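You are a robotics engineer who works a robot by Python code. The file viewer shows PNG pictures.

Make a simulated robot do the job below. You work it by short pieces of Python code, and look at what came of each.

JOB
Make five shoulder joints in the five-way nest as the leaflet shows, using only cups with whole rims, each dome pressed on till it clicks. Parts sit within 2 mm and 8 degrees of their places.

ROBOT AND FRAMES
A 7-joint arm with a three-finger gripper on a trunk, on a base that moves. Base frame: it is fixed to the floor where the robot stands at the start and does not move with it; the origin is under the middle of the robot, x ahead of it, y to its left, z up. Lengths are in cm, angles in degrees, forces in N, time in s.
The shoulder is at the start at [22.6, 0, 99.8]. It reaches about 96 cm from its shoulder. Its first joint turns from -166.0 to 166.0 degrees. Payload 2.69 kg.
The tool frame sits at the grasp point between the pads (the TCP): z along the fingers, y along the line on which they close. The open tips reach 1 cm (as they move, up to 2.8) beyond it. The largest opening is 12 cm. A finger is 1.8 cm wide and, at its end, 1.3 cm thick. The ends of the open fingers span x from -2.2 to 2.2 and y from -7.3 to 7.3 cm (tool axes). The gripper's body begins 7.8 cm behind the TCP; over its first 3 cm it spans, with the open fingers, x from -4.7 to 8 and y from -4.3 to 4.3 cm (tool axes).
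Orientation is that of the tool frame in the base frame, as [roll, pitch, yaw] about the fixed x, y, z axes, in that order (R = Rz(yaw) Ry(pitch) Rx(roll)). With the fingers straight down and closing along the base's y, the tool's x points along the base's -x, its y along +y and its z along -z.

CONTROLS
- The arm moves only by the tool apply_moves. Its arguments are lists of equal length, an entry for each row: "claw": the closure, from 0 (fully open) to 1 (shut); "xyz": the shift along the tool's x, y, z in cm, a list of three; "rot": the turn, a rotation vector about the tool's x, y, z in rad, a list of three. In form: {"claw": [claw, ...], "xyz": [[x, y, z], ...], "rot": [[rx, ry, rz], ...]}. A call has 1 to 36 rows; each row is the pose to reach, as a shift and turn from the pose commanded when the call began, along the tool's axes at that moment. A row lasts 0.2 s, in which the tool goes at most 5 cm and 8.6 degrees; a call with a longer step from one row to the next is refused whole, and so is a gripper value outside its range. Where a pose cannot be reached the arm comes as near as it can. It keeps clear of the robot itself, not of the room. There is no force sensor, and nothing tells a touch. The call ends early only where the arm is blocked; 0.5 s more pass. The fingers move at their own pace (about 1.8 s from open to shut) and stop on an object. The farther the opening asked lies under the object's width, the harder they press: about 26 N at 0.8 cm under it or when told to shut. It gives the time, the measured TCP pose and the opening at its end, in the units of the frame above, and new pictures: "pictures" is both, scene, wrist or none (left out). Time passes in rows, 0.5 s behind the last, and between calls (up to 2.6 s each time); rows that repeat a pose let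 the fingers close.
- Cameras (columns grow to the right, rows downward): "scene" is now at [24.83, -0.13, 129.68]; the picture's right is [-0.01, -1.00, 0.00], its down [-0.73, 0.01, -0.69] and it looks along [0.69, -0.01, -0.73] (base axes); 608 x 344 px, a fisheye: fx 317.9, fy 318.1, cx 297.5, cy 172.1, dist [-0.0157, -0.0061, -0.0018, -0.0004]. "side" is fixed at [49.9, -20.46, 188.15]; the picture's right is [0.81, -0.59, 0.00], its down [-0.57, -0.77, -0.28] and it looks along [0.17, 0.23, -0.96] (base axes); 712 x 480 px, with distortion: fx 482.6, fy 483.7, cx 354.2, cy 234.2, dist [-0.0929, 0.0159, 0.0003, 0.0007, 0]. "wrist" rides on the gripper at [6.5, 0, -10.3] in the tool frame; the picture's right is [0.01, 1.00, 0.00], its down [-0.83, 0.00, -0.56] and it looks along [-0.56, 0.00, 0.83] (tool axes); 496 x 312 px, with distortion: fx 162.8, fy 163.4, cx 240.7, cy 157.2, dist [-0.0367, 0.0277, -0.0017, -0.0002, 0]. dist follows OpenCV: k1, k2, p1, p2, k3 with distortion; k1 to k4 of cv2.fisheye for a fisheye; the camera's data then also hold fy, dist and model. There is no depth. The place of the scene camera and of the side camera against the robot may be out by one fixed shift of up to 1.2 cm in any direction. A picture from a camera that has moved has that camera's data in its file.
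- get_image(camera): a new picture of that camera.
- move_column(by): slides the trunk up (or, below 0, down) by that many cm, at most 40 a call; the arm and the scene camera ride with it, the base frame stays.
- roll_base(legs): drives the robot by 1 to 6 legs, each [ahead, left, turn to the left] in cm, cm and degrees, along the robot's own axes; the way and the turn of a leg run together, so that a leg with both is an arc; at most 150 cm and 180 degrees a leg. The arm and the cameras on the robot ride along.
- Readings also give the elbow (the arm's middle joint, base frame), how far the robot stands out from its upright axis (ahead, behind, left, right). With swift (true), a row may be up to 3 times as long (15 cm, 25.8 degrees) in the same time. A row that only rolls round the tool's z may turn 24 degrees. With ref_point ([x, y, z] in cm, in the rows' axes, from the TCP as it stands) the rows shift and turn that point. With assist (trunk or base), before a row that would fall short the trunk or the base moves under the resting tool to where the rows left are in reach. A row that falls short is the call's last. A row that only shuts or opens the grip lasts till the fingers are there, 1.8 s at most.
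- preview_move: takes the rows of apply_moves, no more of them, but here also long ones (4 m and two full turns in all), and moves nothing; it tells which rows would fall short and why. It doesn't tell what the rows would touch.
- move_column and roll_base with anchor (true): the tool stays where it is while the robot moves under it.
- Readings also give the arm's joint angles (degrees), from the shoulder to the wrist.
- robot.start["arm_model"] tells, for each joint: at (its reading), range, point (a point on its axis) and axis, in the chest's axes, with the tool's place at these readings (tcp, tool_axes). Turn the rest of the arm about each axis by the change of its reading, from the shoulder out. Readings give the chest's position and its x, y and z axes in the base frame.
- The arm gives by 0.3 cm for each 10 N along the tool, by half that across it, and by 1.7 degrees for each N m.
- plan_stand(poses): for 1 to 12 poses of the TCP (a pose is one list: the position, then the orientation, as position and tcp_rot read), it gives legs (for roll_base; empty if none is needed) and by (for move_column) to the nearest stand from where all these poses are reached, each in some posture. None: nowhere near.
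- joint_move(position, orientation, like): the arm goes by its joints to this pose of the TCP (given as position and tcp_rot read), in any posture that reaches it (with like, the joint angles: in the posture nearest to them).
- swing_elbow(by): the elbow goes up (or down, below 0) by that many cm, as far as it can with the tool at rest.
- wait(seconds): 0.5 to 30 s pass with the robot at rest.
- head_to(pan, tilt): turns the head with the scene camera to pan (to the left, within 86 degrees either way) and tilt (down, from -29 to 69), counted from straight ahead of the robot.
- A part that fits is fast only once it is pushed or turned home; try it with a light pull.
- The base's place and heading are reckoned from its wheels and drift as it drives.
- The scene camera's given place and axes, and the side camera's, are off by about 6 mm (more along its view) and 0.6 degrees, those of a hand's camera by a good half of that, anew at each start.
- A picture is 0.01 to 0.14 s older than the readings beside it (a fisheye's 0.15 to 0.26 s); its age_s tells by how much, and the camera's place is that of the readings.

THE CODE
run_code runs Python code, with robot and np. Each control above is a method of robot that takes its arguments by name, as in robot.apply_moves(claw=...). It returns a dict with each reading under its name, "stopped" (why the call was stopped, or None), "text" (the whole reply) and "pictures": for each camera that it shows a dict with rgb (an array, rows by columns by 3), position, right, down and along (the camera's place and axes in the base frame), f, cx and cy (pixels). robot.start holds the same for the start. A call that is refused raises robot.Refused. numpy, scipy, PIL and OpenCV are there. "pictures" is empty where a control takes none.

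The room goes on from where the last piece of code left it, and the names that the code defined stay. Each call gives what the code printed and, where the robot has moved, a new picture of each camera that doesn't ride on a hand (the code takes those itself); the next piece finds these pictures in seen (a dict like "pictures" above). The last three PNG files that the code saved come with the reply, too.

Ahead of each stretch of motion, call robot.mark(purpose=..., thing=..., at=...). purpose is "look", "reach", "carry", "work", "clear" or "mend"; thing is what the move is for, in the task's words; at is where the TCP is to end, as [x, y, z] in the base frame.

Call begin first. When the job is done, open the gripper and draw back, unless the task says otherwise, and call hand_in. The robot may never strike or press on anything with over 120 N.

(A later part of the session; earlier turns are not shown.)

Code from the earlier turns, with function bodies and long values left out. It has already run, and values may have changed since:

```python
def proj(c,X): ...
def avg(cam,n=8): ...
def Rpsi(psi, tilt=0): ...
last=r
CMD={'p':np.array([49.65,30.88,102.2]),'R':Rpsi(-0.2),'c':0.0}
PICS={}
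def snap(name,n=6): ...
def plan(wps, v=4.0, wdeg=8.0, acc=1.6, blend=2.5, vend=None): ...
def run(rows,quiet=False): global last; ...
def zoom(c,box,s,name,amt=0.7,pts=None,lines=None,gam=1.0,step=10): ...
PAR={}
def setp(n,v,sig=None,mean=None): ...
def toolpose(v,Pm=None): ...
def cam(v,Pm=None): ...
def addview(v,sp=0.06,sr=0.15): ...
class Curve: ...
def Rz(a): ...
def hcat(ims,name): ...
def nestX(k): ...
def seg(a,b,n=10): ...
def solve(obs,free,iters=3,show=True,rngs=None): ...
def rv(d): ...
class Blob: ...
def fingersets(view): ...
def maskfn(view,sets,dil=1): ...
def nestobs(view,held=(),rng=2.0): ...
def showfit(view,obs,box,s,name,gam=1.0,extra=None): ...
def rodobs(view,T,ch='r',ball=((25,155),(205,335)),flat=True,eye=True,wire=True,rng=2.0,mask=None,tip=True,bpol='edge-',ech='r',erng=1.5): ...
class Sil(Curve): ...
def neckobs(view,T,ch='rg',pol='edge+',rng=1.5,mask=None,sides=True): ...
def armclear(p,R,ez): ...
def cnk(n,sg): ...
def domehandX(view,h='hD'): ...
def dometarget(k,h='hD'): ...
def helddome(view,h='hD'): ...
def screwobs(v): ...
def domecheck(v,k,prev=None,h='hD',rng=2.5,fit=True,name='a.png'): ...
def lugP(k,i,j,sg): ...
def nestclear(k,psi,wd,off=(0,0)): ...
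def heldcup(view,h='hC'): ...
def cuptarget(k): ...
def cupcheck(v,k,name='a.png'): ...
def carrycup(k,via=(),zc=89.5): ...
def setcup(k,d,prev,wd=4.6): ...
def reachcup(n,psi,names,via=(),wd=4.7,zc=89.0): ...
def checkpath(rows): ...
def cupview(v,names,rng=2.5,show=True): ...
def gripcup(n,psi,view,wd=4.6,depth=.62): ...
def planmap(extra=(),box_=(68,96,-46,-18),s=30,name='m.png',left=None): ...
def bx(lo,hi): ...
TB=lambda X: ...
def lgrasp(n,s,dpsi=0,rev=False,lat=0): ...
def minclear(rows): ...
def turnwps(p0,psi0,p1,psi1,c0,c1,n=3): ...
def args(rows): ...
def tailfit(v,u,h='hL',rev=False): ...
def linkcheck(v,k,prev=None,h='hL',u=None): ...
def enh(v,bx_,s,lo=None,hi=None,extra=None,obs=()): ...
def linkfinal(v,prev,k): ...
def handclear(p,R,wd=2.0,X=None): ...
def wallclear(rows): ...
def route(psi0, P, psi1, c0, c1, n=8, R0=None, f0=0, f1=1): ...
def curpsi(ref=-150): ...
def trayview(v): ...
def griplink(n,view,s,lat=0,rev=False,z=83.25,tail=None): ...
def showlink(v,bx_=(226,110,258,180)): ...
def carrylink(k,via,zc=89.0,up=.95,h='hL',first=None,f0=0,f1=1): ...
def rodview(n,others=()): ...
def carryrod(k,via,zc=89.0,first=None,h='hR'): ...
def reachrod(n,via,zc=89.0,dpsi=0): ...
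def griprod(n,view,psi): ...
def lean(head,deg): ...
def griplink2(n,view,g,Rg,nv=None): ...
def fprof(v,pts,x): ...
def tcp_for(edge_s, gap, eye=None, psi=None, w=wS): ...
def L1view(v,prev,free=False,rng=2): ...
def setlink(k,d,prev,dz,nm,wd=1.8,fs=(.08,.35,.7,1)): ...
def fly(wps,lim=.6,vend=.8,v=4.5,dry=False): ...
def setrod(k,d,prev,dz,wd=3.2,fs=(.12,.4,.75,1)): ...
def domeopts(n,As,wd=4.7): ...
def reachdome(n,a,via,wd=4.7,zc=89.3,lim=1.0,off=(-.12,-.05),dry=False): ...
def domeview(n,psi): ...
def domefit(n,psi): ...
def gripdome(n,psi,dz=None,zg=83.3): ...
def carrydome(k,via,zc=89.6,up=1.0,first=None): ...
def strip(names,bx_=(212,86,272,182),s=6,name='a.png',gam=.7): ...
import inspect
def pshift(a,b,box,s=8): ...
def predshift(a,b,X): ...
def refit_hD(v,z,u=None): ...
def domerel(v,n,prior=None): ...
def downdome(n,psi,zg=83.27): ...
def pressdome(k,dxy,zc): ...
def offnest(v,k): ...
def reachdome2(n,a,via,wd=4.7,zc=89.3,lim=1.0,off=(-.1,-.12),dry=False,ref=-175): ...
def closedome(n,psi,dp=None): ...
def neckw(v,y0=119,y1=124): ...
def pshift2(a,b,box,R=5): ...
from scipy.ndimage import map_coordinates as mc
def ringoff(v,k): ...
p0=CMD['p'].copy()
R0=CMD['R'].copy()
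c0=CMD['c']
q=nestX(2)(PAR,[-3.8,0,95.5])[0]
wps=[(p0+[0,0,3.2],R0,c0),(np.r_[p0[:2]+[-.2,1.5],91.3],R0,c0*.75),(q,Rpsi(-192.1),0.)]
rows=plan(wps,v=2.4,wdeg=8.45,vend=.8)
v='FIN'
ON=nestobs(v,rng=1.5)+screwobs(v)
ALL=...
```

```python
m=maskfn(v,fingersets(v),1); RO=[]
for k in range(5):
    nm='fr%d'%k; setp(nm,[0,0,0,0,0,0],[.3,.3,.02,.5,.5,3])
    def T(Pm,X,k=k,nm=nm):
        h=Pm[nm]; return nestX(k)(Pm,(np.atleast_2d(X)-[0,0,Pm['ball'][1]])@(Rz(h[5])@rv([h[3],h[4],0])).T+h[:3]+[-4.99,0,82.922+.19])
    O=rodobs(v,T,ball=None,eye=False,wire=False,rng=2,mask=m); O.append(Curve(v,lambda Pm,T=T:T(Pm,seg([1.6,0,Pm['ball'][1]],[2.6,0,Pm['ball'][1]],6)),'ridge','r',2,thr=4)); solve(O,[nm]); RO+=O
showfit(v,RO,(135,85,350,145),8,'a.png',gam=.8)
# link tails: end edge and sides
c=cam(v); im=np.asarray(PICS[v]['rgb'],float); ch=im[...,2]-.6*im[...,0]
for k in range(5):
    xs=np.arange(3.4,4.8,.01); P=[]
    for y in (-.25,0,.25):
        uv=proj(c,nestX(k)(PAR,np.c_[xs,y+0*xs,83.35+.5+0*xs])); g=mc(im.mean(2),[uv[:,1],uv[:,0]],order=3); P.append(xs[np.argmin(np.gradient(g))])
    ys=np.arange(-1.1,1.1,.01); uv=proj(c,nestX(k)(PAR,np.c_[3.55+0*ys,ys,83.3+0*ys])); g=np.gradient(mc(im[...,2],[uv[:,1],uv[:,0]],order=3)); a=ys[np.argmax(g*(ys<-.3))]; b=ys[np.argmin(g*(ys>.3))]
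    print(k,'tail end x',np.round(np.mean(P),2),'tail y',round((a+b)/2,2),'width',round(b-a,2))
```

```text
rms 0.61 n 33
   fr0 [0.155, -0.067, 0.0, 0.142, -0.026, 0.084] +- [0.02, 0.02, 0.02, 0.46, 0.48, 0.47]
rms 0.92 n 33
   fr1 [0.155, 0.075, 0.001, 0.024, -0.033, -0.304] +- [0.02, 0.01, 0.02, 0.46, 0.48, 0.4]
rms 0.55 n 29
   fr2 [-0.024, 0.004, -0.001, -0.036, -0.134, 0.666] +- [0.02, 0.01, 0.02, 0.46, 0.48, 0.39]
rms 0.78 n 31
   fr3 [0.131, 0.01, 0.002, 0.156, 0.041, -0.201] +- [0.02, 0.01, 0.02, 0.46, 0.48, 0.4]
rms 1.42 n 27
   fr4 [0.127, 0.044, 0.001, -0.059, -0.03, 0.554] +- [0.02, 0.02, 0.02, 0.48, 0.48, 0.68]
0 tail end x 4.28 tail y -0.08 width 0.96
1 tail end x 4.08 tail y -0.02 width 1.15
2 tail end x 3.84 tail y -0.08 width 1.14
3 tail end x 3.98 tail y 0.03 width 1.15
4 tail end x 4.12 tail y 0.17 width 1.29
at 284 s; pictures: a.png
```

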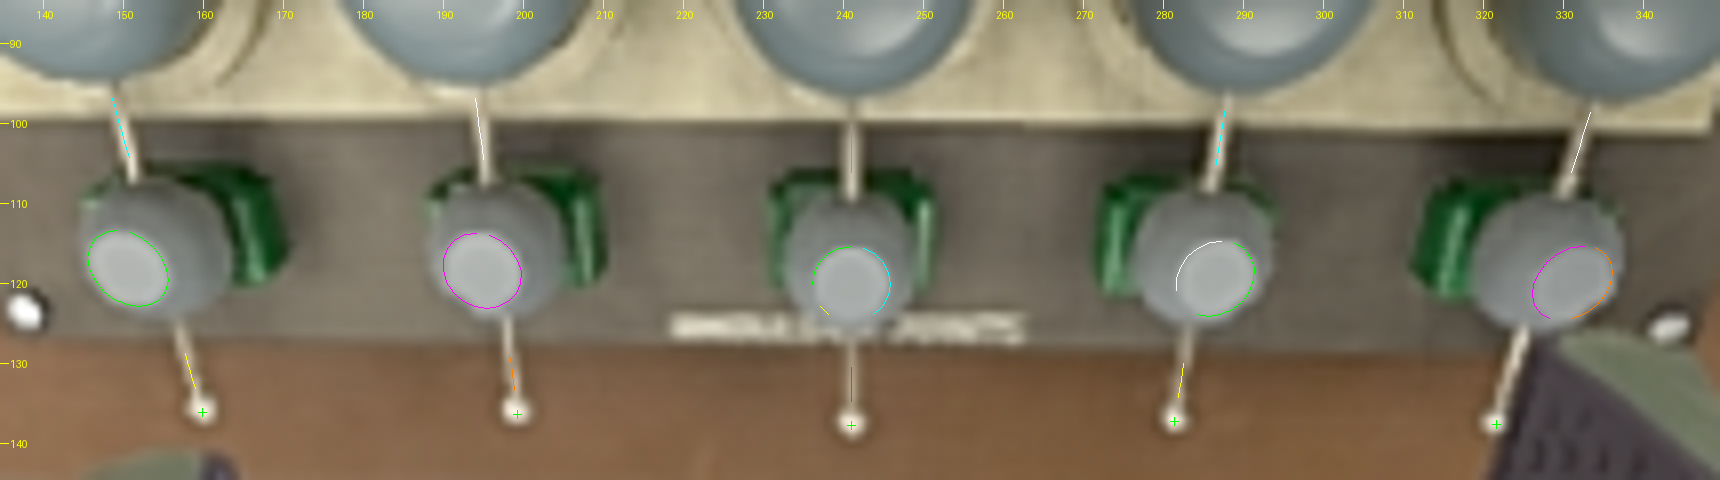

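```python
def domeX(k,nm):
    def T(Pm,X):
        h=Pm[nm]; return nestX(k)(Pm,(np.atleast_2d(X)-[0,0,.1])@(Rz(h[5])@rv([h[3],h[4],0])).T+h[:3]+[0,0,82.922])
    return T
def rodX(k,nm):
    def T(Pm,X):
        h=Pm[nm]; return nestX(k)(Pm,(np.atleast_2d(X)-[0,0,Pm['ball'][1]])@(Rz(h[5])@rv([h[3],h[4],0])).T+h[:3]+[-4.99,0,82.922+.19])
    return T
CU=['M1_h','M2_h','M3_f','M4_f','M5_f']; ims=[]; OBS={}
for k,u in enumerate(CU):
    setp('d_'+u,PAR['d_'+u],[.15,.15,.15,.25,.25,.25])
    ON=nestobs(u,rng=2)+screwobs(u); solve(ON,['d_'+u],show=False); ON=nestobs(u,rng=1.5)+screwobs(u); solve(ON,['d_'+u],show=False)
    m=maskfn(u,fingersets(u),1); nm='cd%d'%k; setp(nm,[0,0,0,0,0,0],[.3,.3,.003,.05,.05,5]); T=domeX(k,nm)
    cen=lambda Pm,T=T:T(Pm,[2.2,0,Pm['dneck'][2]])
    N=neckobs(u,T,ch='b',pol='edge-',rng=2)+[Curve(u,lambda Pm,T=T:T(Pm,seg([1.8,-.55,Pm['dneck'][2]],[1.8,.55,Pm['dneck'][2]],8)),'edge-','b',2,thr=2,ref=cen)][:0]
    S=Sil(u,T,'edge-','br',rng=2.2,zmin=-1,thr=5,mask=m); solve([S]+N,[nm],show=False)
    nr='cr%d'%k; setp(nr,[0,0,0,0,0,0],[.3,.3,.01,.5,.5,3]); O=rodobs(u,rodX(k,nr),ball=None,eye=False,wire=False,rng=2.5,mask=m); solve(O,[nr],show=False)
    print(u,'TCP',np.round(toolpose(u)[0],2),'dome',np.round(PAR[nm][[0,1,5]],3),'rod',np.round(PAR[nr][[0,1,5]],3))
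    OBS[u]=(ON,[S]+N,O); ims.append(showfit(u,ON+[S]+N+O,(205,85,285,215),5,None,gam=.7))
hcat(ims,'a.png')
```

```text
M1_h TCP [69.55 12.86 85.78] dome [ 0.08 -0.02  0.04] rod [ 0.18 -0.01  0.02]
M2_h TCP [68.29  6.78 85.67] dome [ 0.05  0.01 -0.2 ] rod [ 0.2   0.07 -1.38]
M3_f TCP [66.76  0.76 85.67] dome [-0.03 -0.01 -1.1 ] rod [ 0.   -0.01  0.62]
M4_f TCP [65.58 -5.5  85.78] dome [-0.   -0.11  1.07] rod [ 0.24 -0.07 -0.21]
M5_f TCP [ 64.35 -11.51  85.61] dome [ 0.02 -0.02 -0.09] rod [ 0.24 -0.01  0.5 ]
at 284 s; pictures: a.png
```

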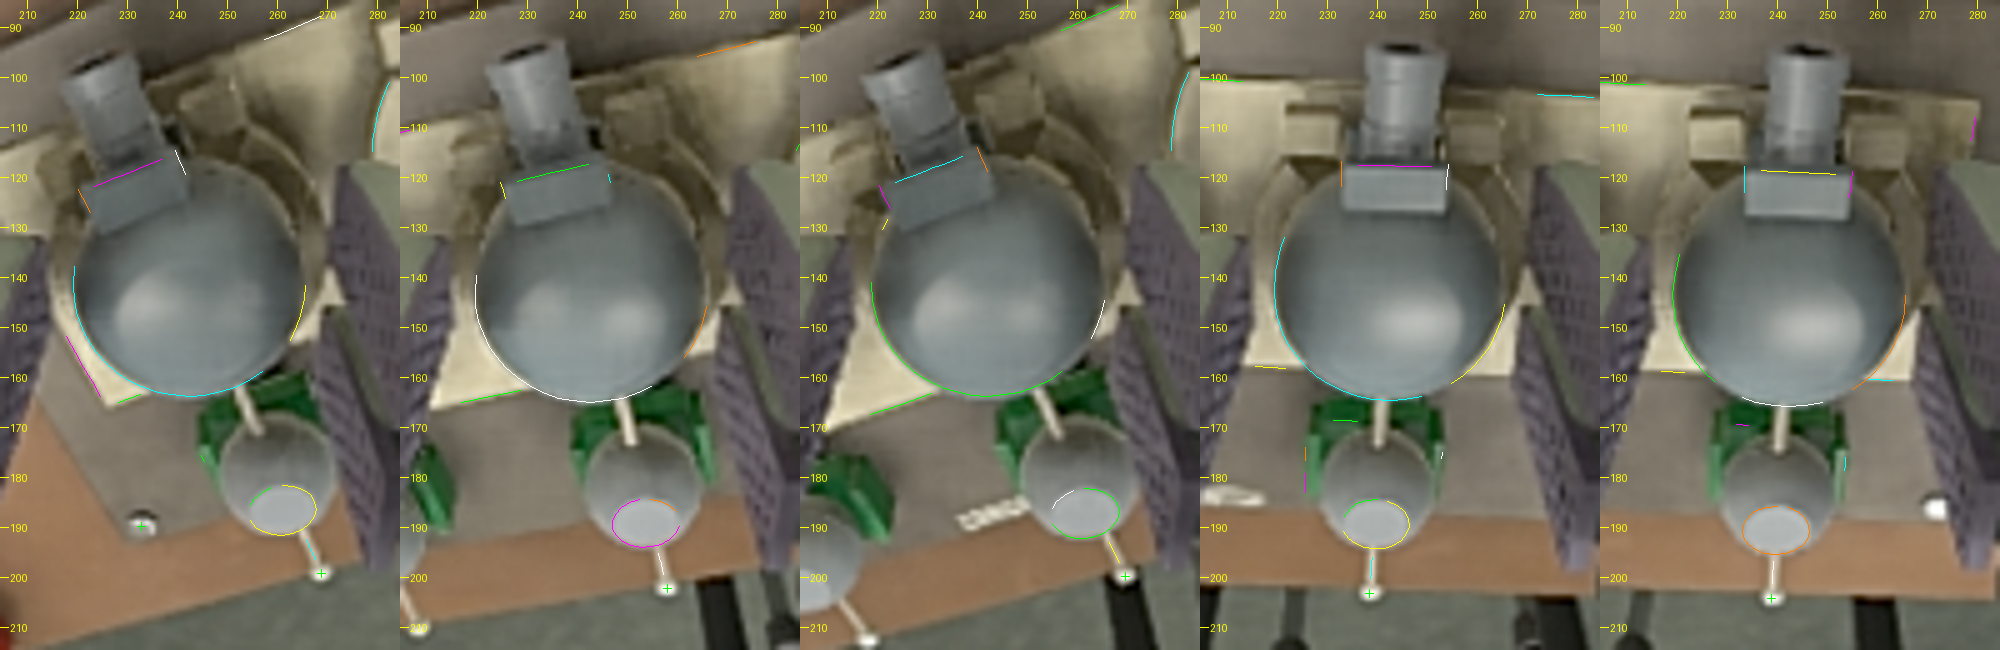

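```python
PICS['scene_fin']=avg('scene',24); PICS['scene_fin']['grp']='scfin'; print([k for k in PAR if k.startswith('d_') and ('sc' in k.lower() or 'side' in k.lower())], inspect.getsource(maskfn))
print({k:np.round(PAR[k],2) for k in PAR if k.startswith('d_') and ('sc' in k.lower() or 'side' in k.lower())})
ims=[zoom(PICS[u],(60,60,420,240),4,None,gam=.7) for u in('M3_f','M4_f','M5_f')]
from PIL import Image
W=ims[0].size; o=Image.new('RGB',(W[0],W[1]*3))
for i,x in enumerate(ims): o.paste(x,(0,i*W[1]))
o.save('a.png')
```

```text
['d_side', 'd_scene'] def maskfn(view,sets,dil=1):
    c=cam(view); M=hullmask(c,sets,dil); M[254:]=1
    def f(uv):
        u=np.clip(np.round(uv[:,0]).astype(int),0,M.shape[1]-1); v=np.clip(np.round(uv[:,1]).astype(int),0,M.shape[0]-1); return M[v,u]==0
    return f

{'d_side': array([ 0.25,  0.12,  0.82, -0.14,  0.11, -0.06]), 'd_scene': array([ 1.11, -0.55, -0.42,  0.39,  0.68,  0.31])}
at 284 s; pictures: none, as the robot has not moved
```

View /tmp/a.png

```text
The path /tmp/a.png does not exist. Please provide a valid path.
```

```python
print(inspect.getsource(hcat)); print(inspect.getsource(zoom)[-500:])
import os; print(os.getcwd()); hcat([o],'c.png')
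```

```text
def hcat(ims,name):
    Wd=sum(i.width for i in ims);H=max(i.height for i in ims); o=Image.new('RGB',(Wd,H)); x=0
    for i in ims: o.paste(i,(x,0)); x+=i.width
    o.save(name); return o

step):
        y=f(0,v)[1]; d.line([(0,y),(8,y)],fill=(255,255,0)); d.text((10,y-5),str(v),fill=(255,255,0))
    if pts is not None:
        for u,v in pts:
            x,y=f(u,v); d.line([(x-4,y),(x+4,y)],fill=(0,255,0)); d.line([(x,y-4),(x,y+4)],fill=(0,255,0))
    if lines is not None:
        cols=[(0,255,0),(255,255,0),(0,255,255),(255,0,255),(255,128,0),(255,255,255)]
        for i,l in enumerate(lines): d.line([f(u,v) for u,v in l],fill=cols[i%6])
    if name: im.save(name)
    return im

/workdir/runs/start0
at 284 s; pictures: none, as the robot has not moved
```

```python
for u,f in zip(('M3_f','M4_f','M5_f'),'abc'): zoom(PICS[u],(80,60,400,250),5,f+'.png',gam=.7)
```

```text
at 284 s; pictures: a.png, b.png, c.png
```

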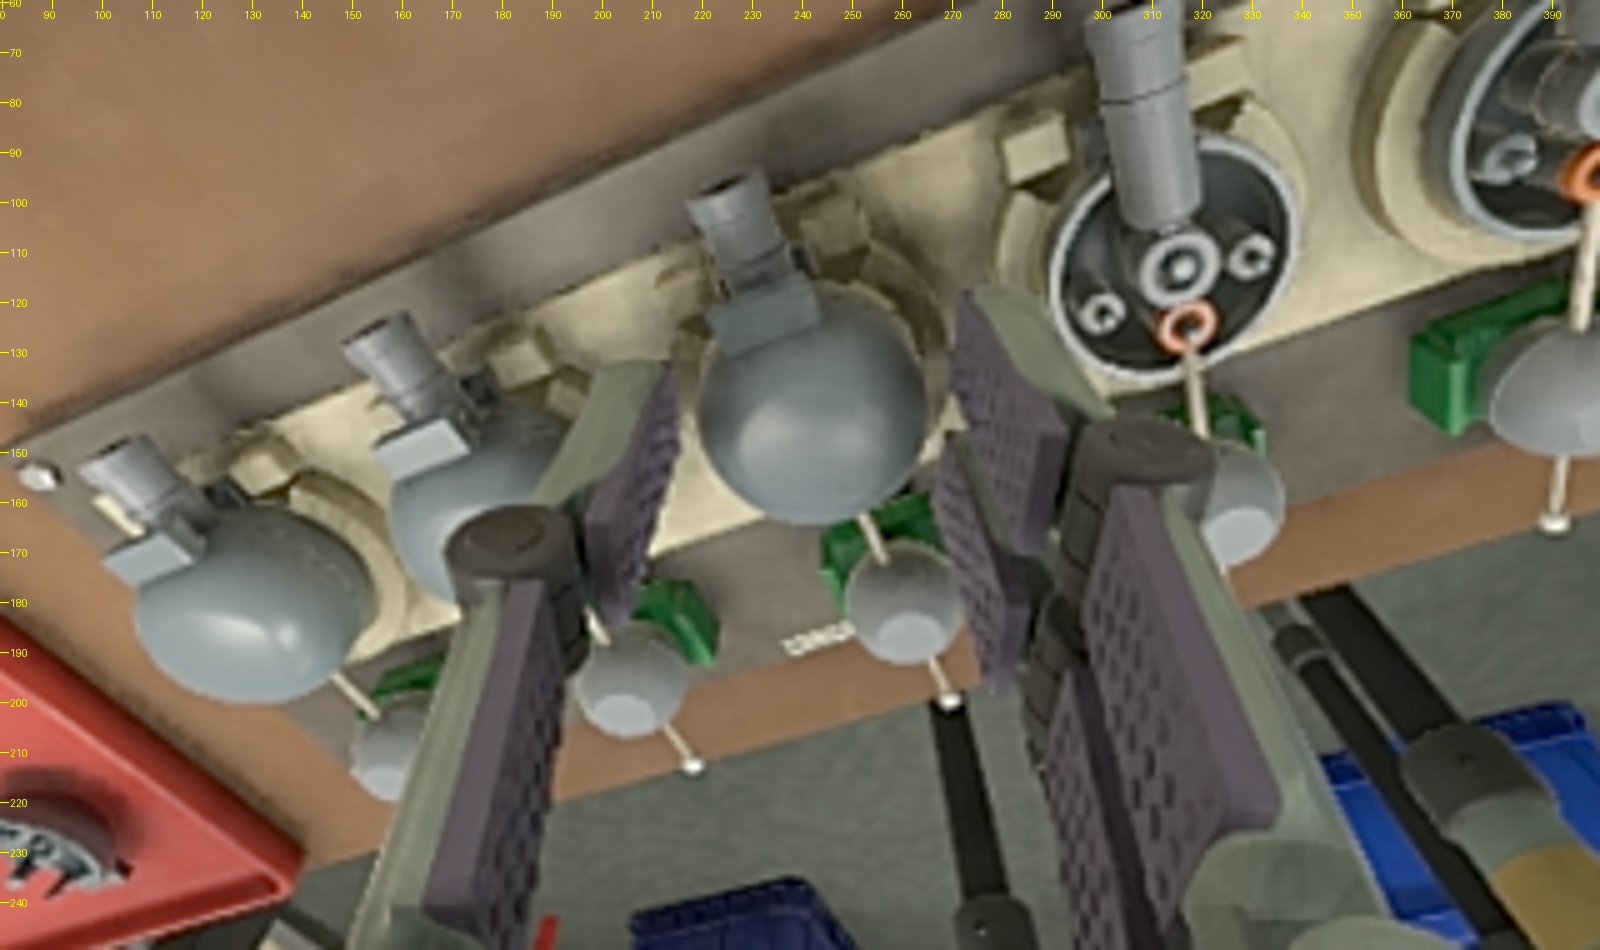

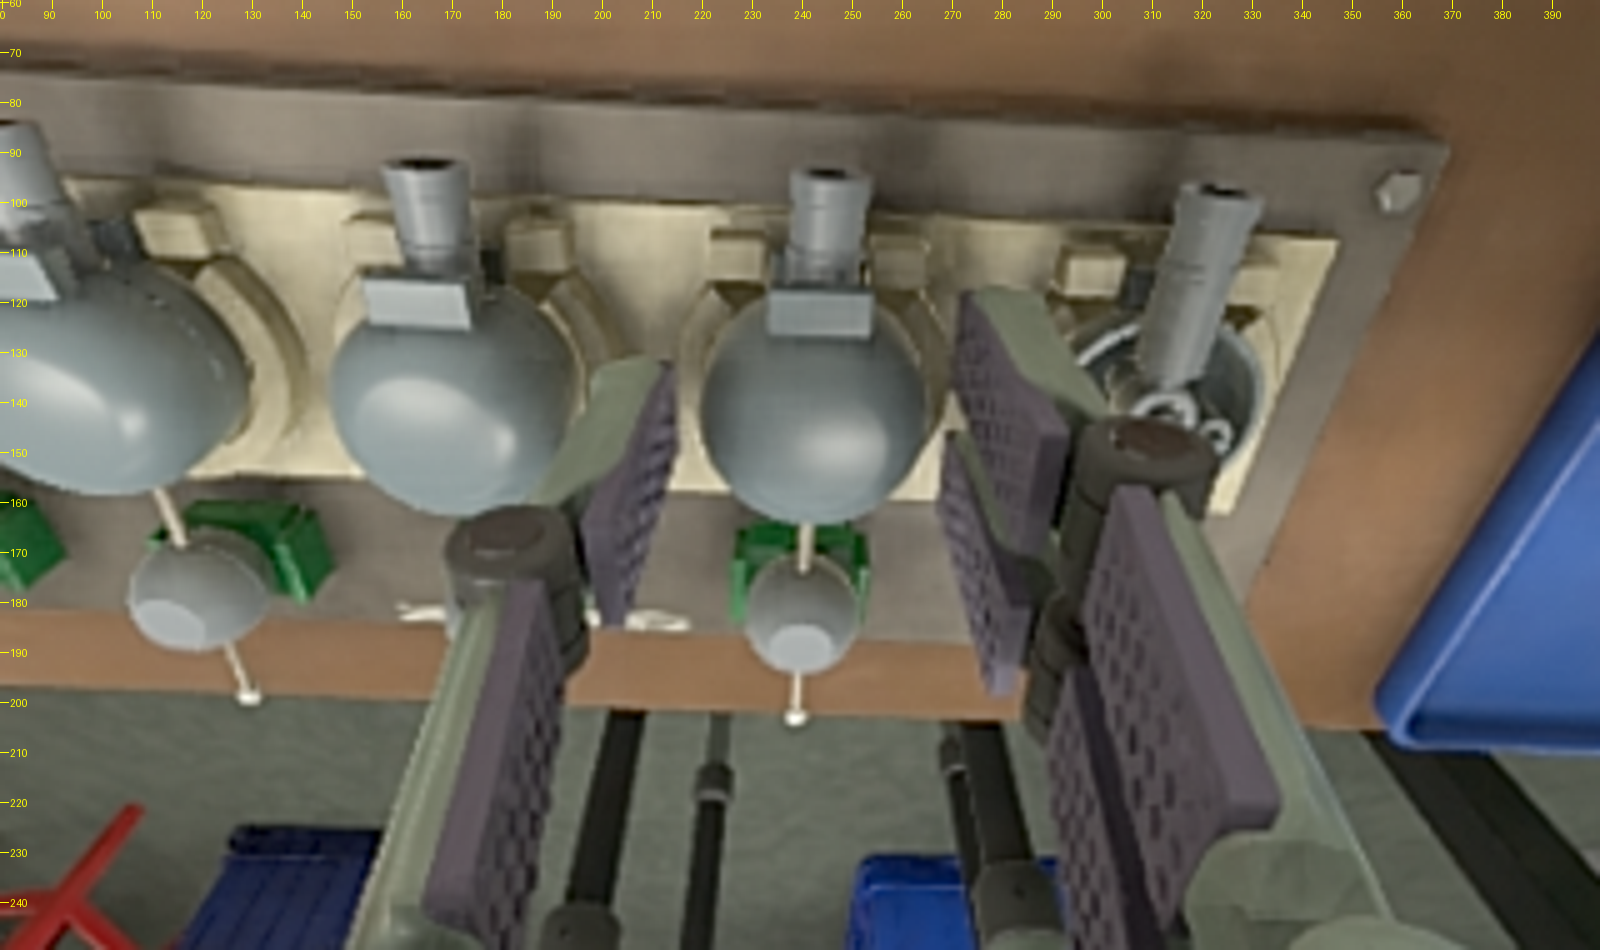

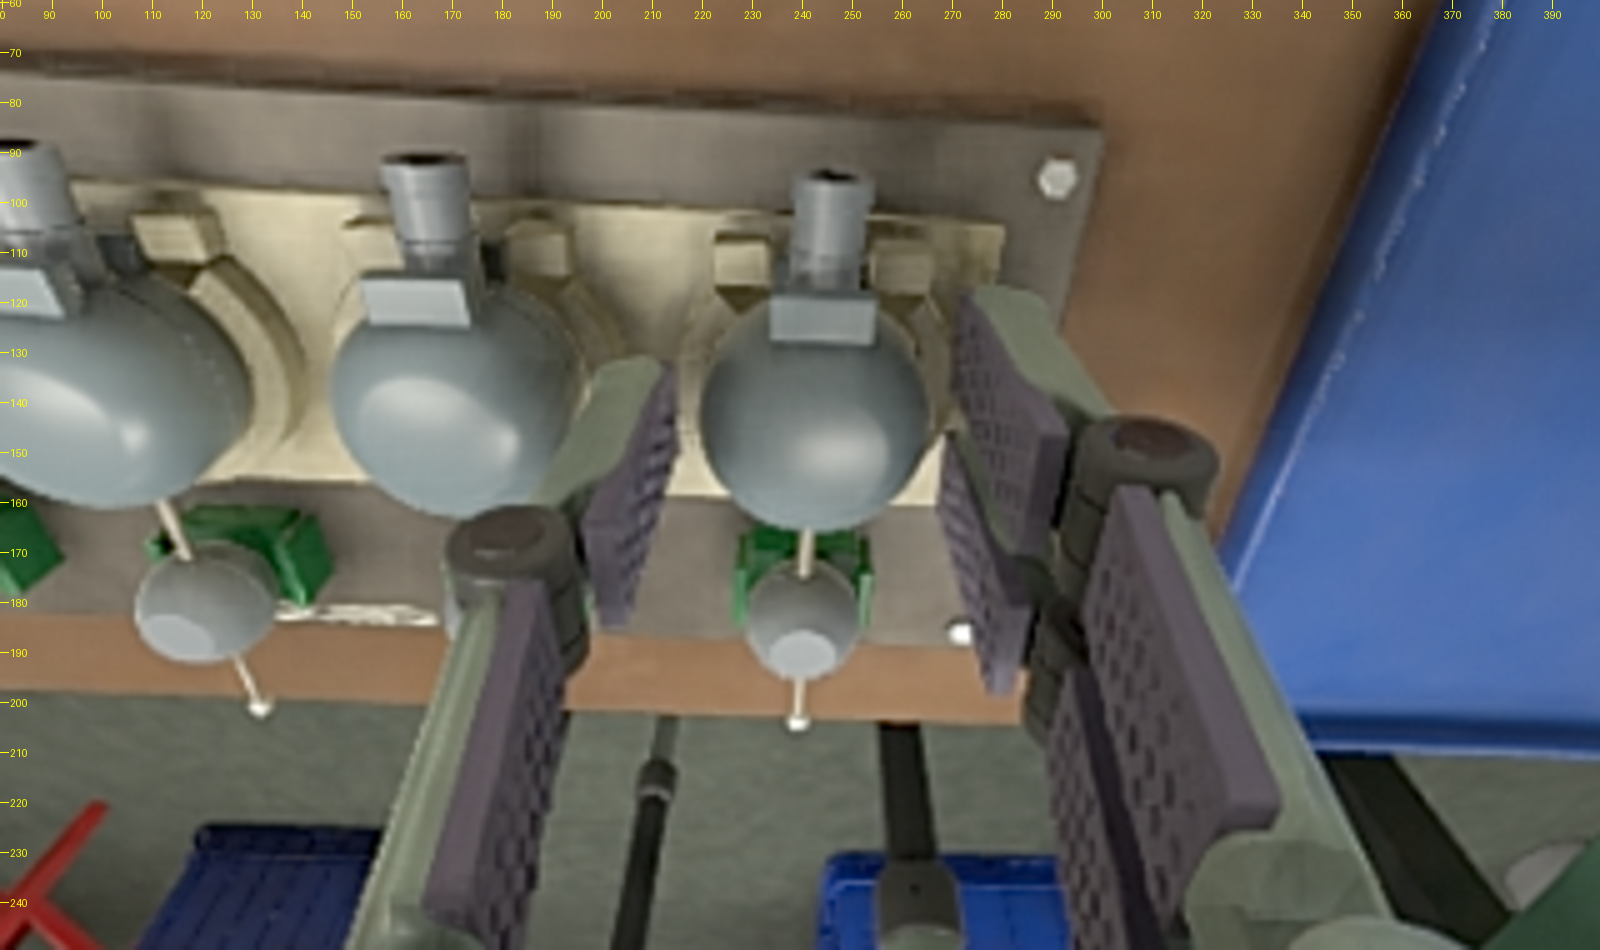

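```python
vis={'M1_h':[0],'M2_h':[0,1],'M3_f':[0,1,2],'M4_f':[1,2,3],'M5_f':[2,3,4],'FIN':[0,1,2,3,4]}
for k in range(5):
    setp('jd%d'%k,[0,0,0,0,0,0],[.3,.3,.15,1,1,5]); setp('jr%d'%k,[.05,0,-.12,0,0,0],[.3,.3,.3,2,2,3])
A=[]
for u,ks in vis.items():
    A+=nestobs(u,rng=1.5)+screwobs(u); m=maskfn(u,fingersets(u),2)
    for k in ks:
        T=domeX(k,'jd%d'%k); A+=neckobs(u,T,ch='b',pol='edge-',rng=1.8,mask=m)
        A.append(Sil(u,T,'edge-','br',rng=2,zmin=-1,thr=5,mask=m))
        Tr=rodX(k,'jr%d'%k); O=rodobs(u,Tr,ball=None,eye=False,wire=False,rng=2.3,mask=m,tip=False)
        if m(proj(cam(u),Tr(PAR,[-3.2,0,1.15])))[0]: O.append(Blob(u,lambda Pm,Tr=Tr:Tr(Pm,[Pm['rtip'][0],0,Pm['ball'][1]]),'r',rng=2.5,sm=1.5,sig=.3))
        O.append(Curve(u,lambda Pm,Tr=Tr:Tr(Pm,seg([1.5,0,Pm['ball'][1]],[2.3,0,Pm['ball'][1]],5)),'ridge','r',2,thr=4,mask=m)); A+=O
fr=['d_'+u for u in vis]+['jd%d'%k for k in range(5)]+['jr%d'%k for k in range(5)]
solve(A,fr,iters=4,show=fr[6:])
showfit('M5_f',A,(80,80,300,215),8,'a.png',gam=.7); showfit('M4_f',A,(80,80,300,215),8,'b.png',gam=.7)
```

```text
rms 1.04 n 1456
   jd0 [0.056, -0.045, -0.006, 0.455, -0.822, 1.467] +- [0.01, 0.01, 0.02, 0.52, 0.3, 0.32]
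   jd1 [0.052, 0.019, -0.016, 0.355, -1.074, 0.384] +- [0.01, 0.01, 0.02, 0.49, 0.25, 0.3]
   jd2 [-0.099, 0.003, -0.047, 0.251, -0.405, -0.598] +- [0.01, 0.01, 0.01, 0.5, 0.25, 0.29]
   jd3 [0.013, -0.057, -0.079, -0.697, -0.533, 0.971] +- [0.01, 0.01, 0.02, 0.67, 0.3, 0.33]
   jd4 [-0.001, 0.01, -0.1, 0.173, -0.299, 0.059] +- [0.01, 0.01, 0.02, 0.77, 0.37, 0.38]
   jr0 [0.129, 0.001, -0.063, 0.658, -0.395, -0.419] +- [0.02, 0.02, 0.03, 0.73, 0.43, 0.3]
   jr1 [0.094, 0.117, -0.136, 0.47, -0.042, -1.578] +- [0.02, 0.01, 0.02, 0.53, 0.32, 0.26]
   jr2 [-0.084, 0.007, -0.108, 0.634, 0.026, 0.296] +- [0.02, 0.01, 0.02, 0.59, 0.35, 0.28]
   jr3 [0.086, -0.042, -0.132, 0.324, 0.013, 0.28] +- [0.03, 0.01, 0.04, 0.8, 0.53, 0.34]
   jr4 [0.103, -0.003, -0.1, 0.498, 0.322, 0.738] +- [0.03, 0.02, 0.03, 0.82, 0.55, 0.4]
at 284 s; pictures: a.png, b.png
```

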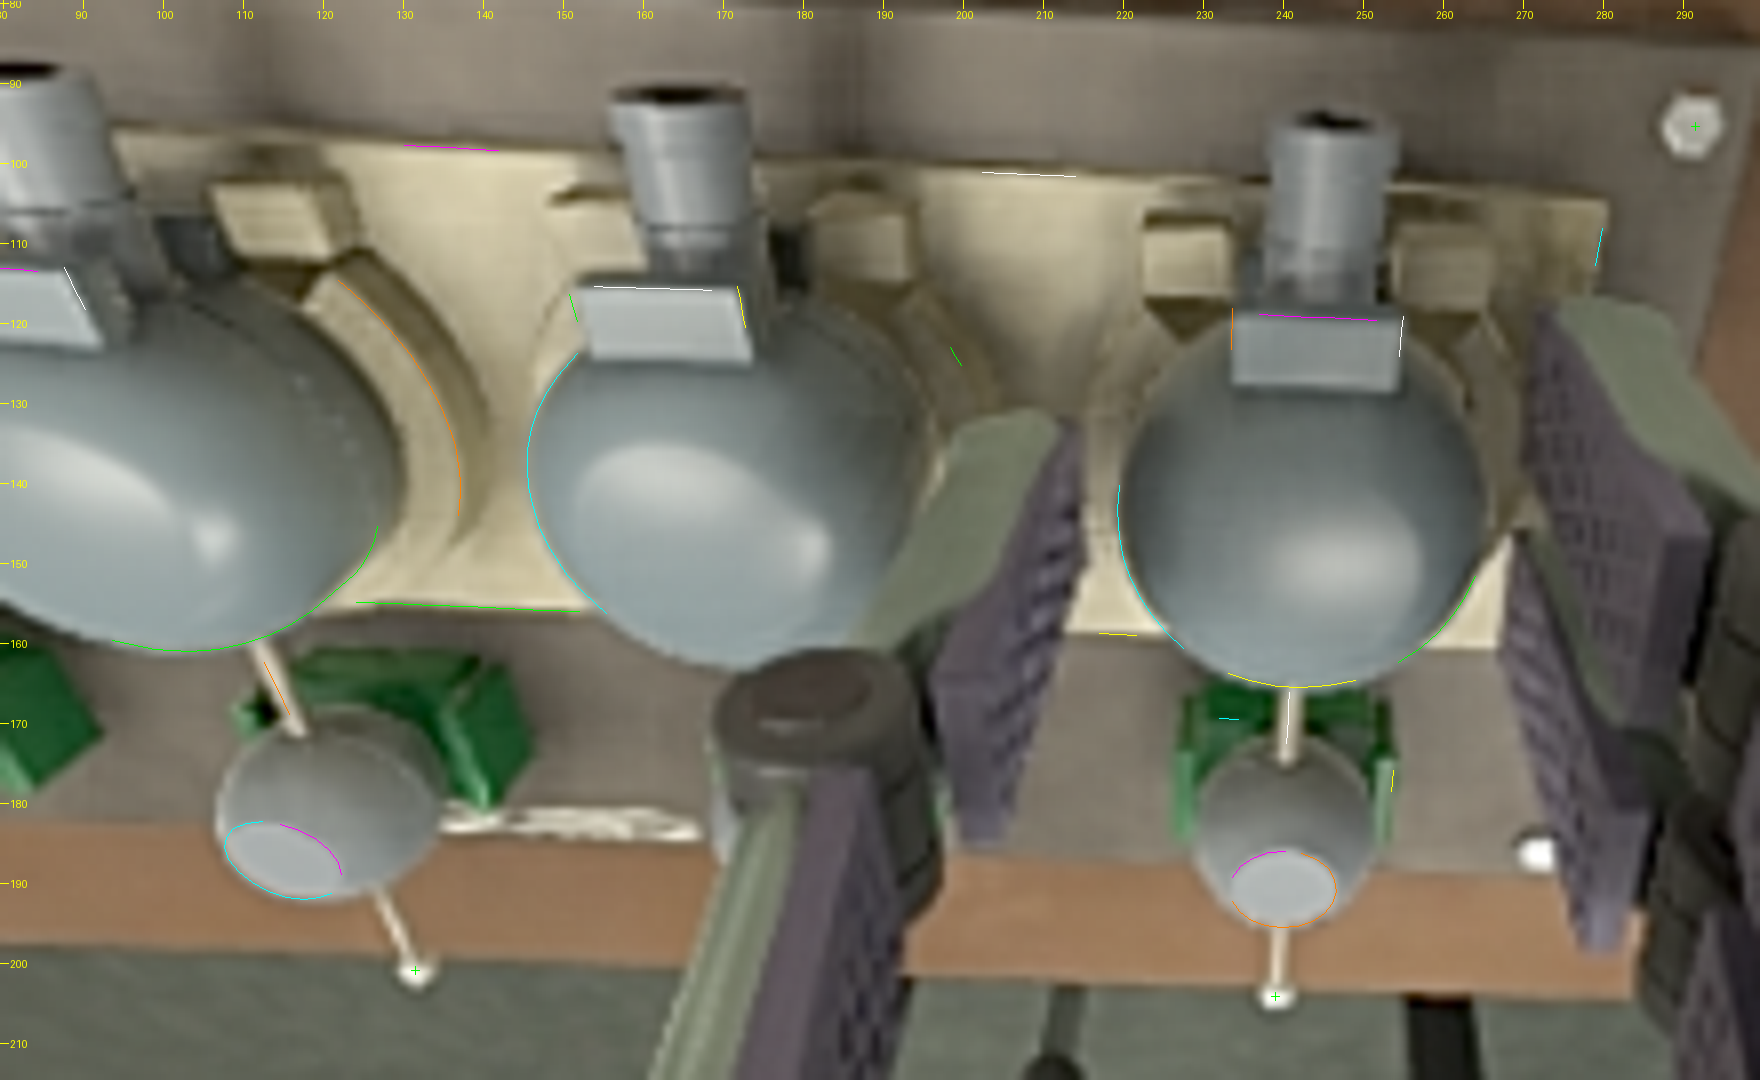

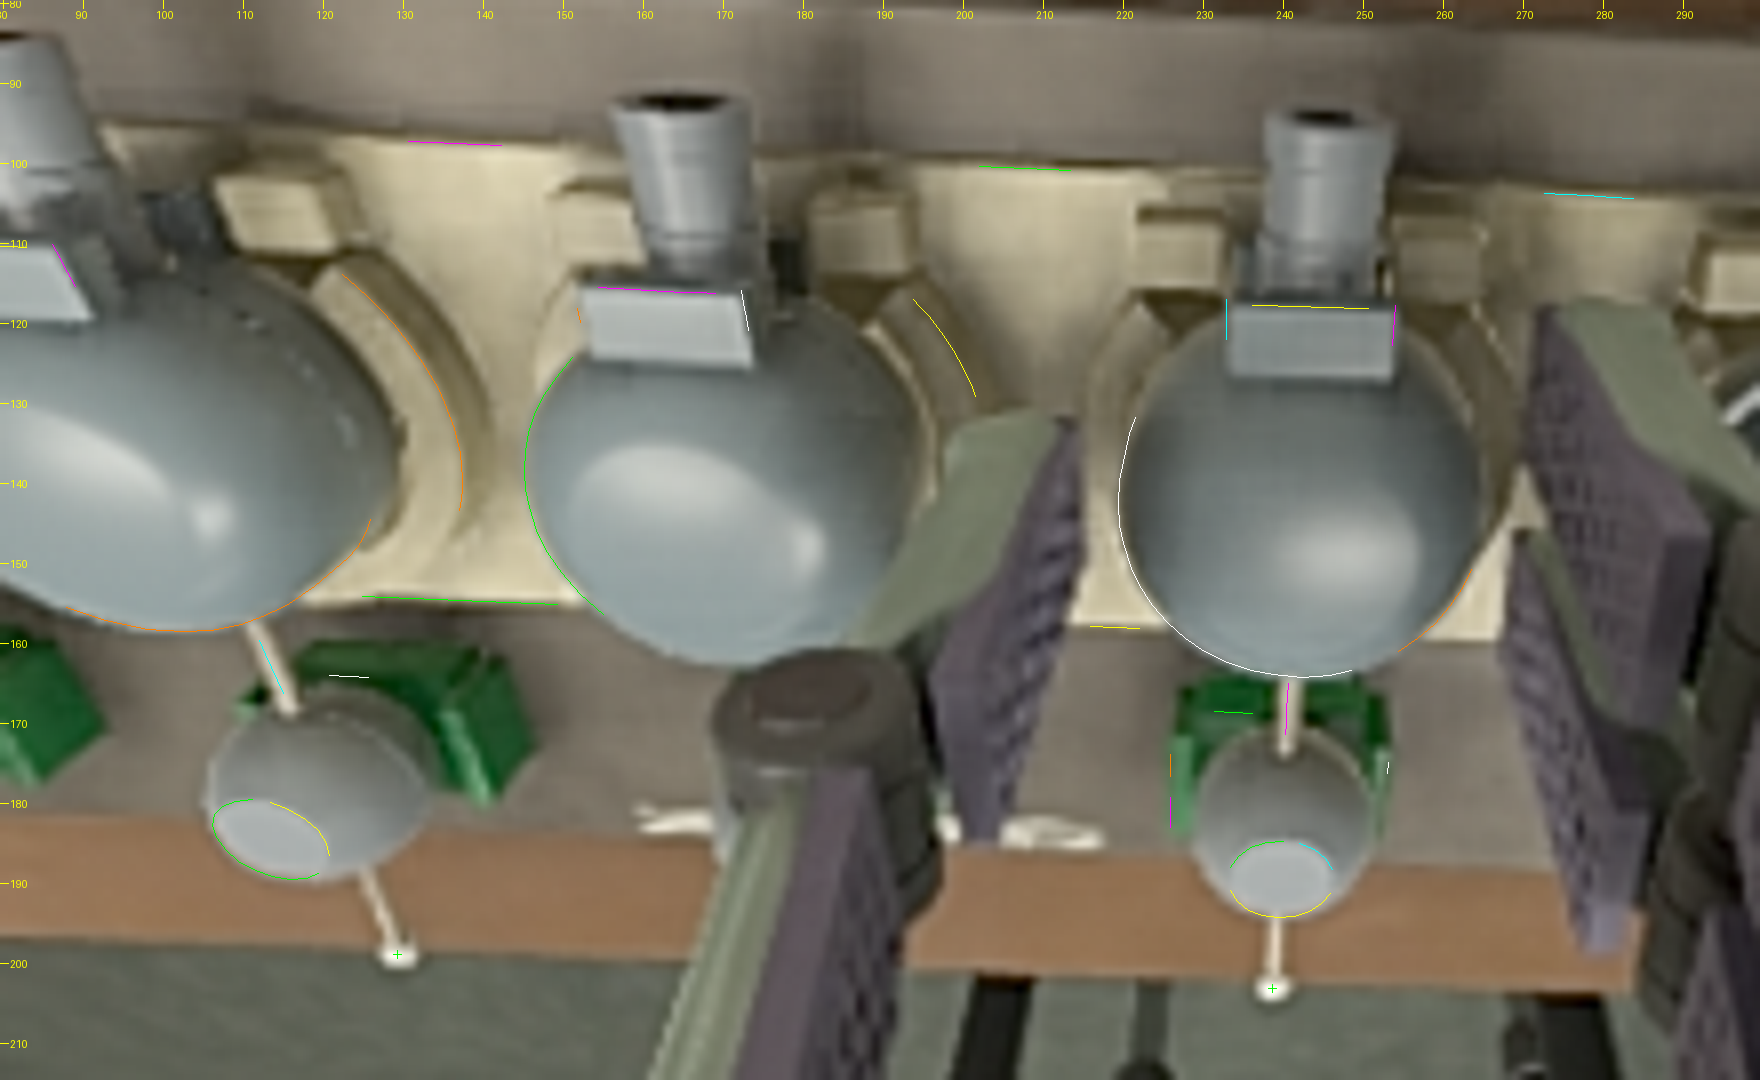

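```python
s0=robot.start['pictures']['side']; PICS['side0']=dict(s0); 
for nm,b in dict(cupA=(278,150,303,176),cupF=(313,108,337,130),redcorner=(247,118,270,142),leaflet=(470,130,520,190),leafTR=(520,250,555,280),bluecorner=(535,350,570,385),black=(165,88,222,140),whitetray=(215,40,300,100)).items(): print(nm,pshift2('side0','side_fin',b))
hcat([zoom(PICS[n_],(130,0,600,480),2,None,gam=.8) for n_ in('side0','side_fin')],'a.png')
print(last['position'],last['width'])
```

```text
cupA [ 0.96  1.3  -0.9 ]
cupF [ 0.95  1.3  -0.6 ]
redcorner [ 0.98  0.7  -0.3 ]
leaflet [ 1. -0. -0.]
leafTR [ 1. -0. -0.]
bluecorner [ 0.99 -0.   -0.  ]
black [ 1. -0. -0.]
whitetray [ 1. -0. -0.]
[63.14, 1.4, 95.41] 12.01
at 284 s; pictures: a.png
```

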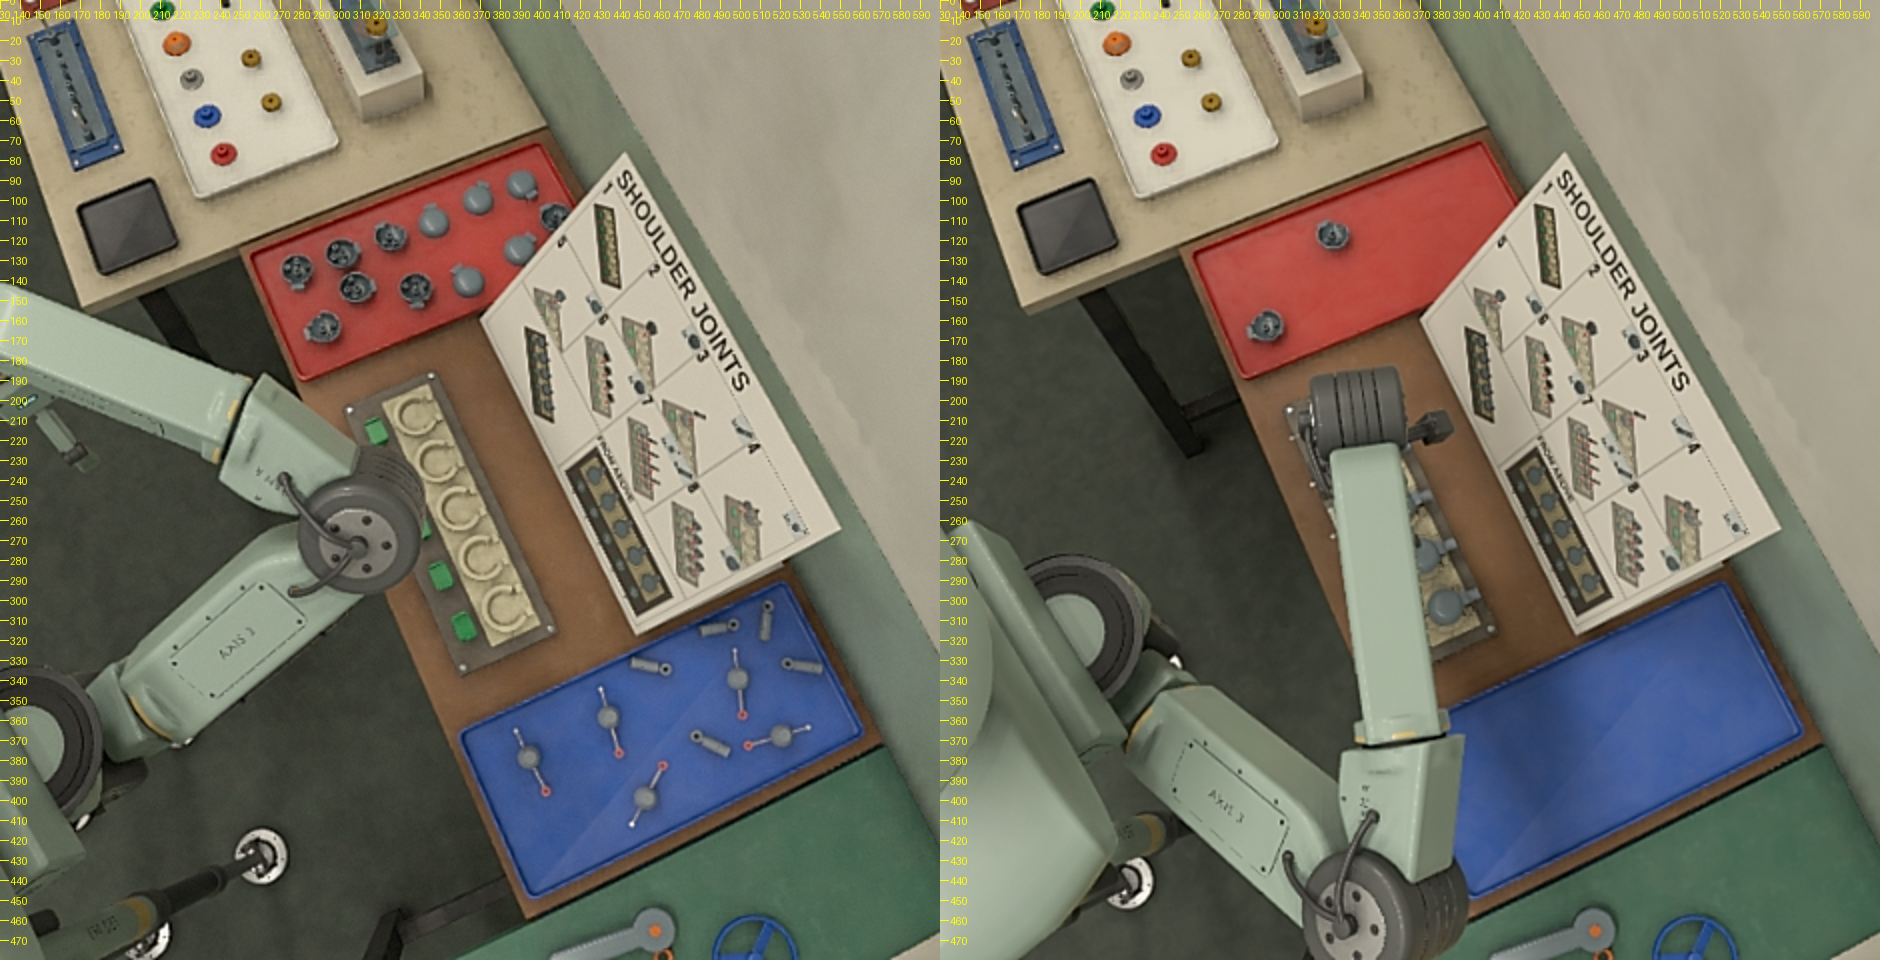

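Request:
hand_in()

```text
Handed in.
```

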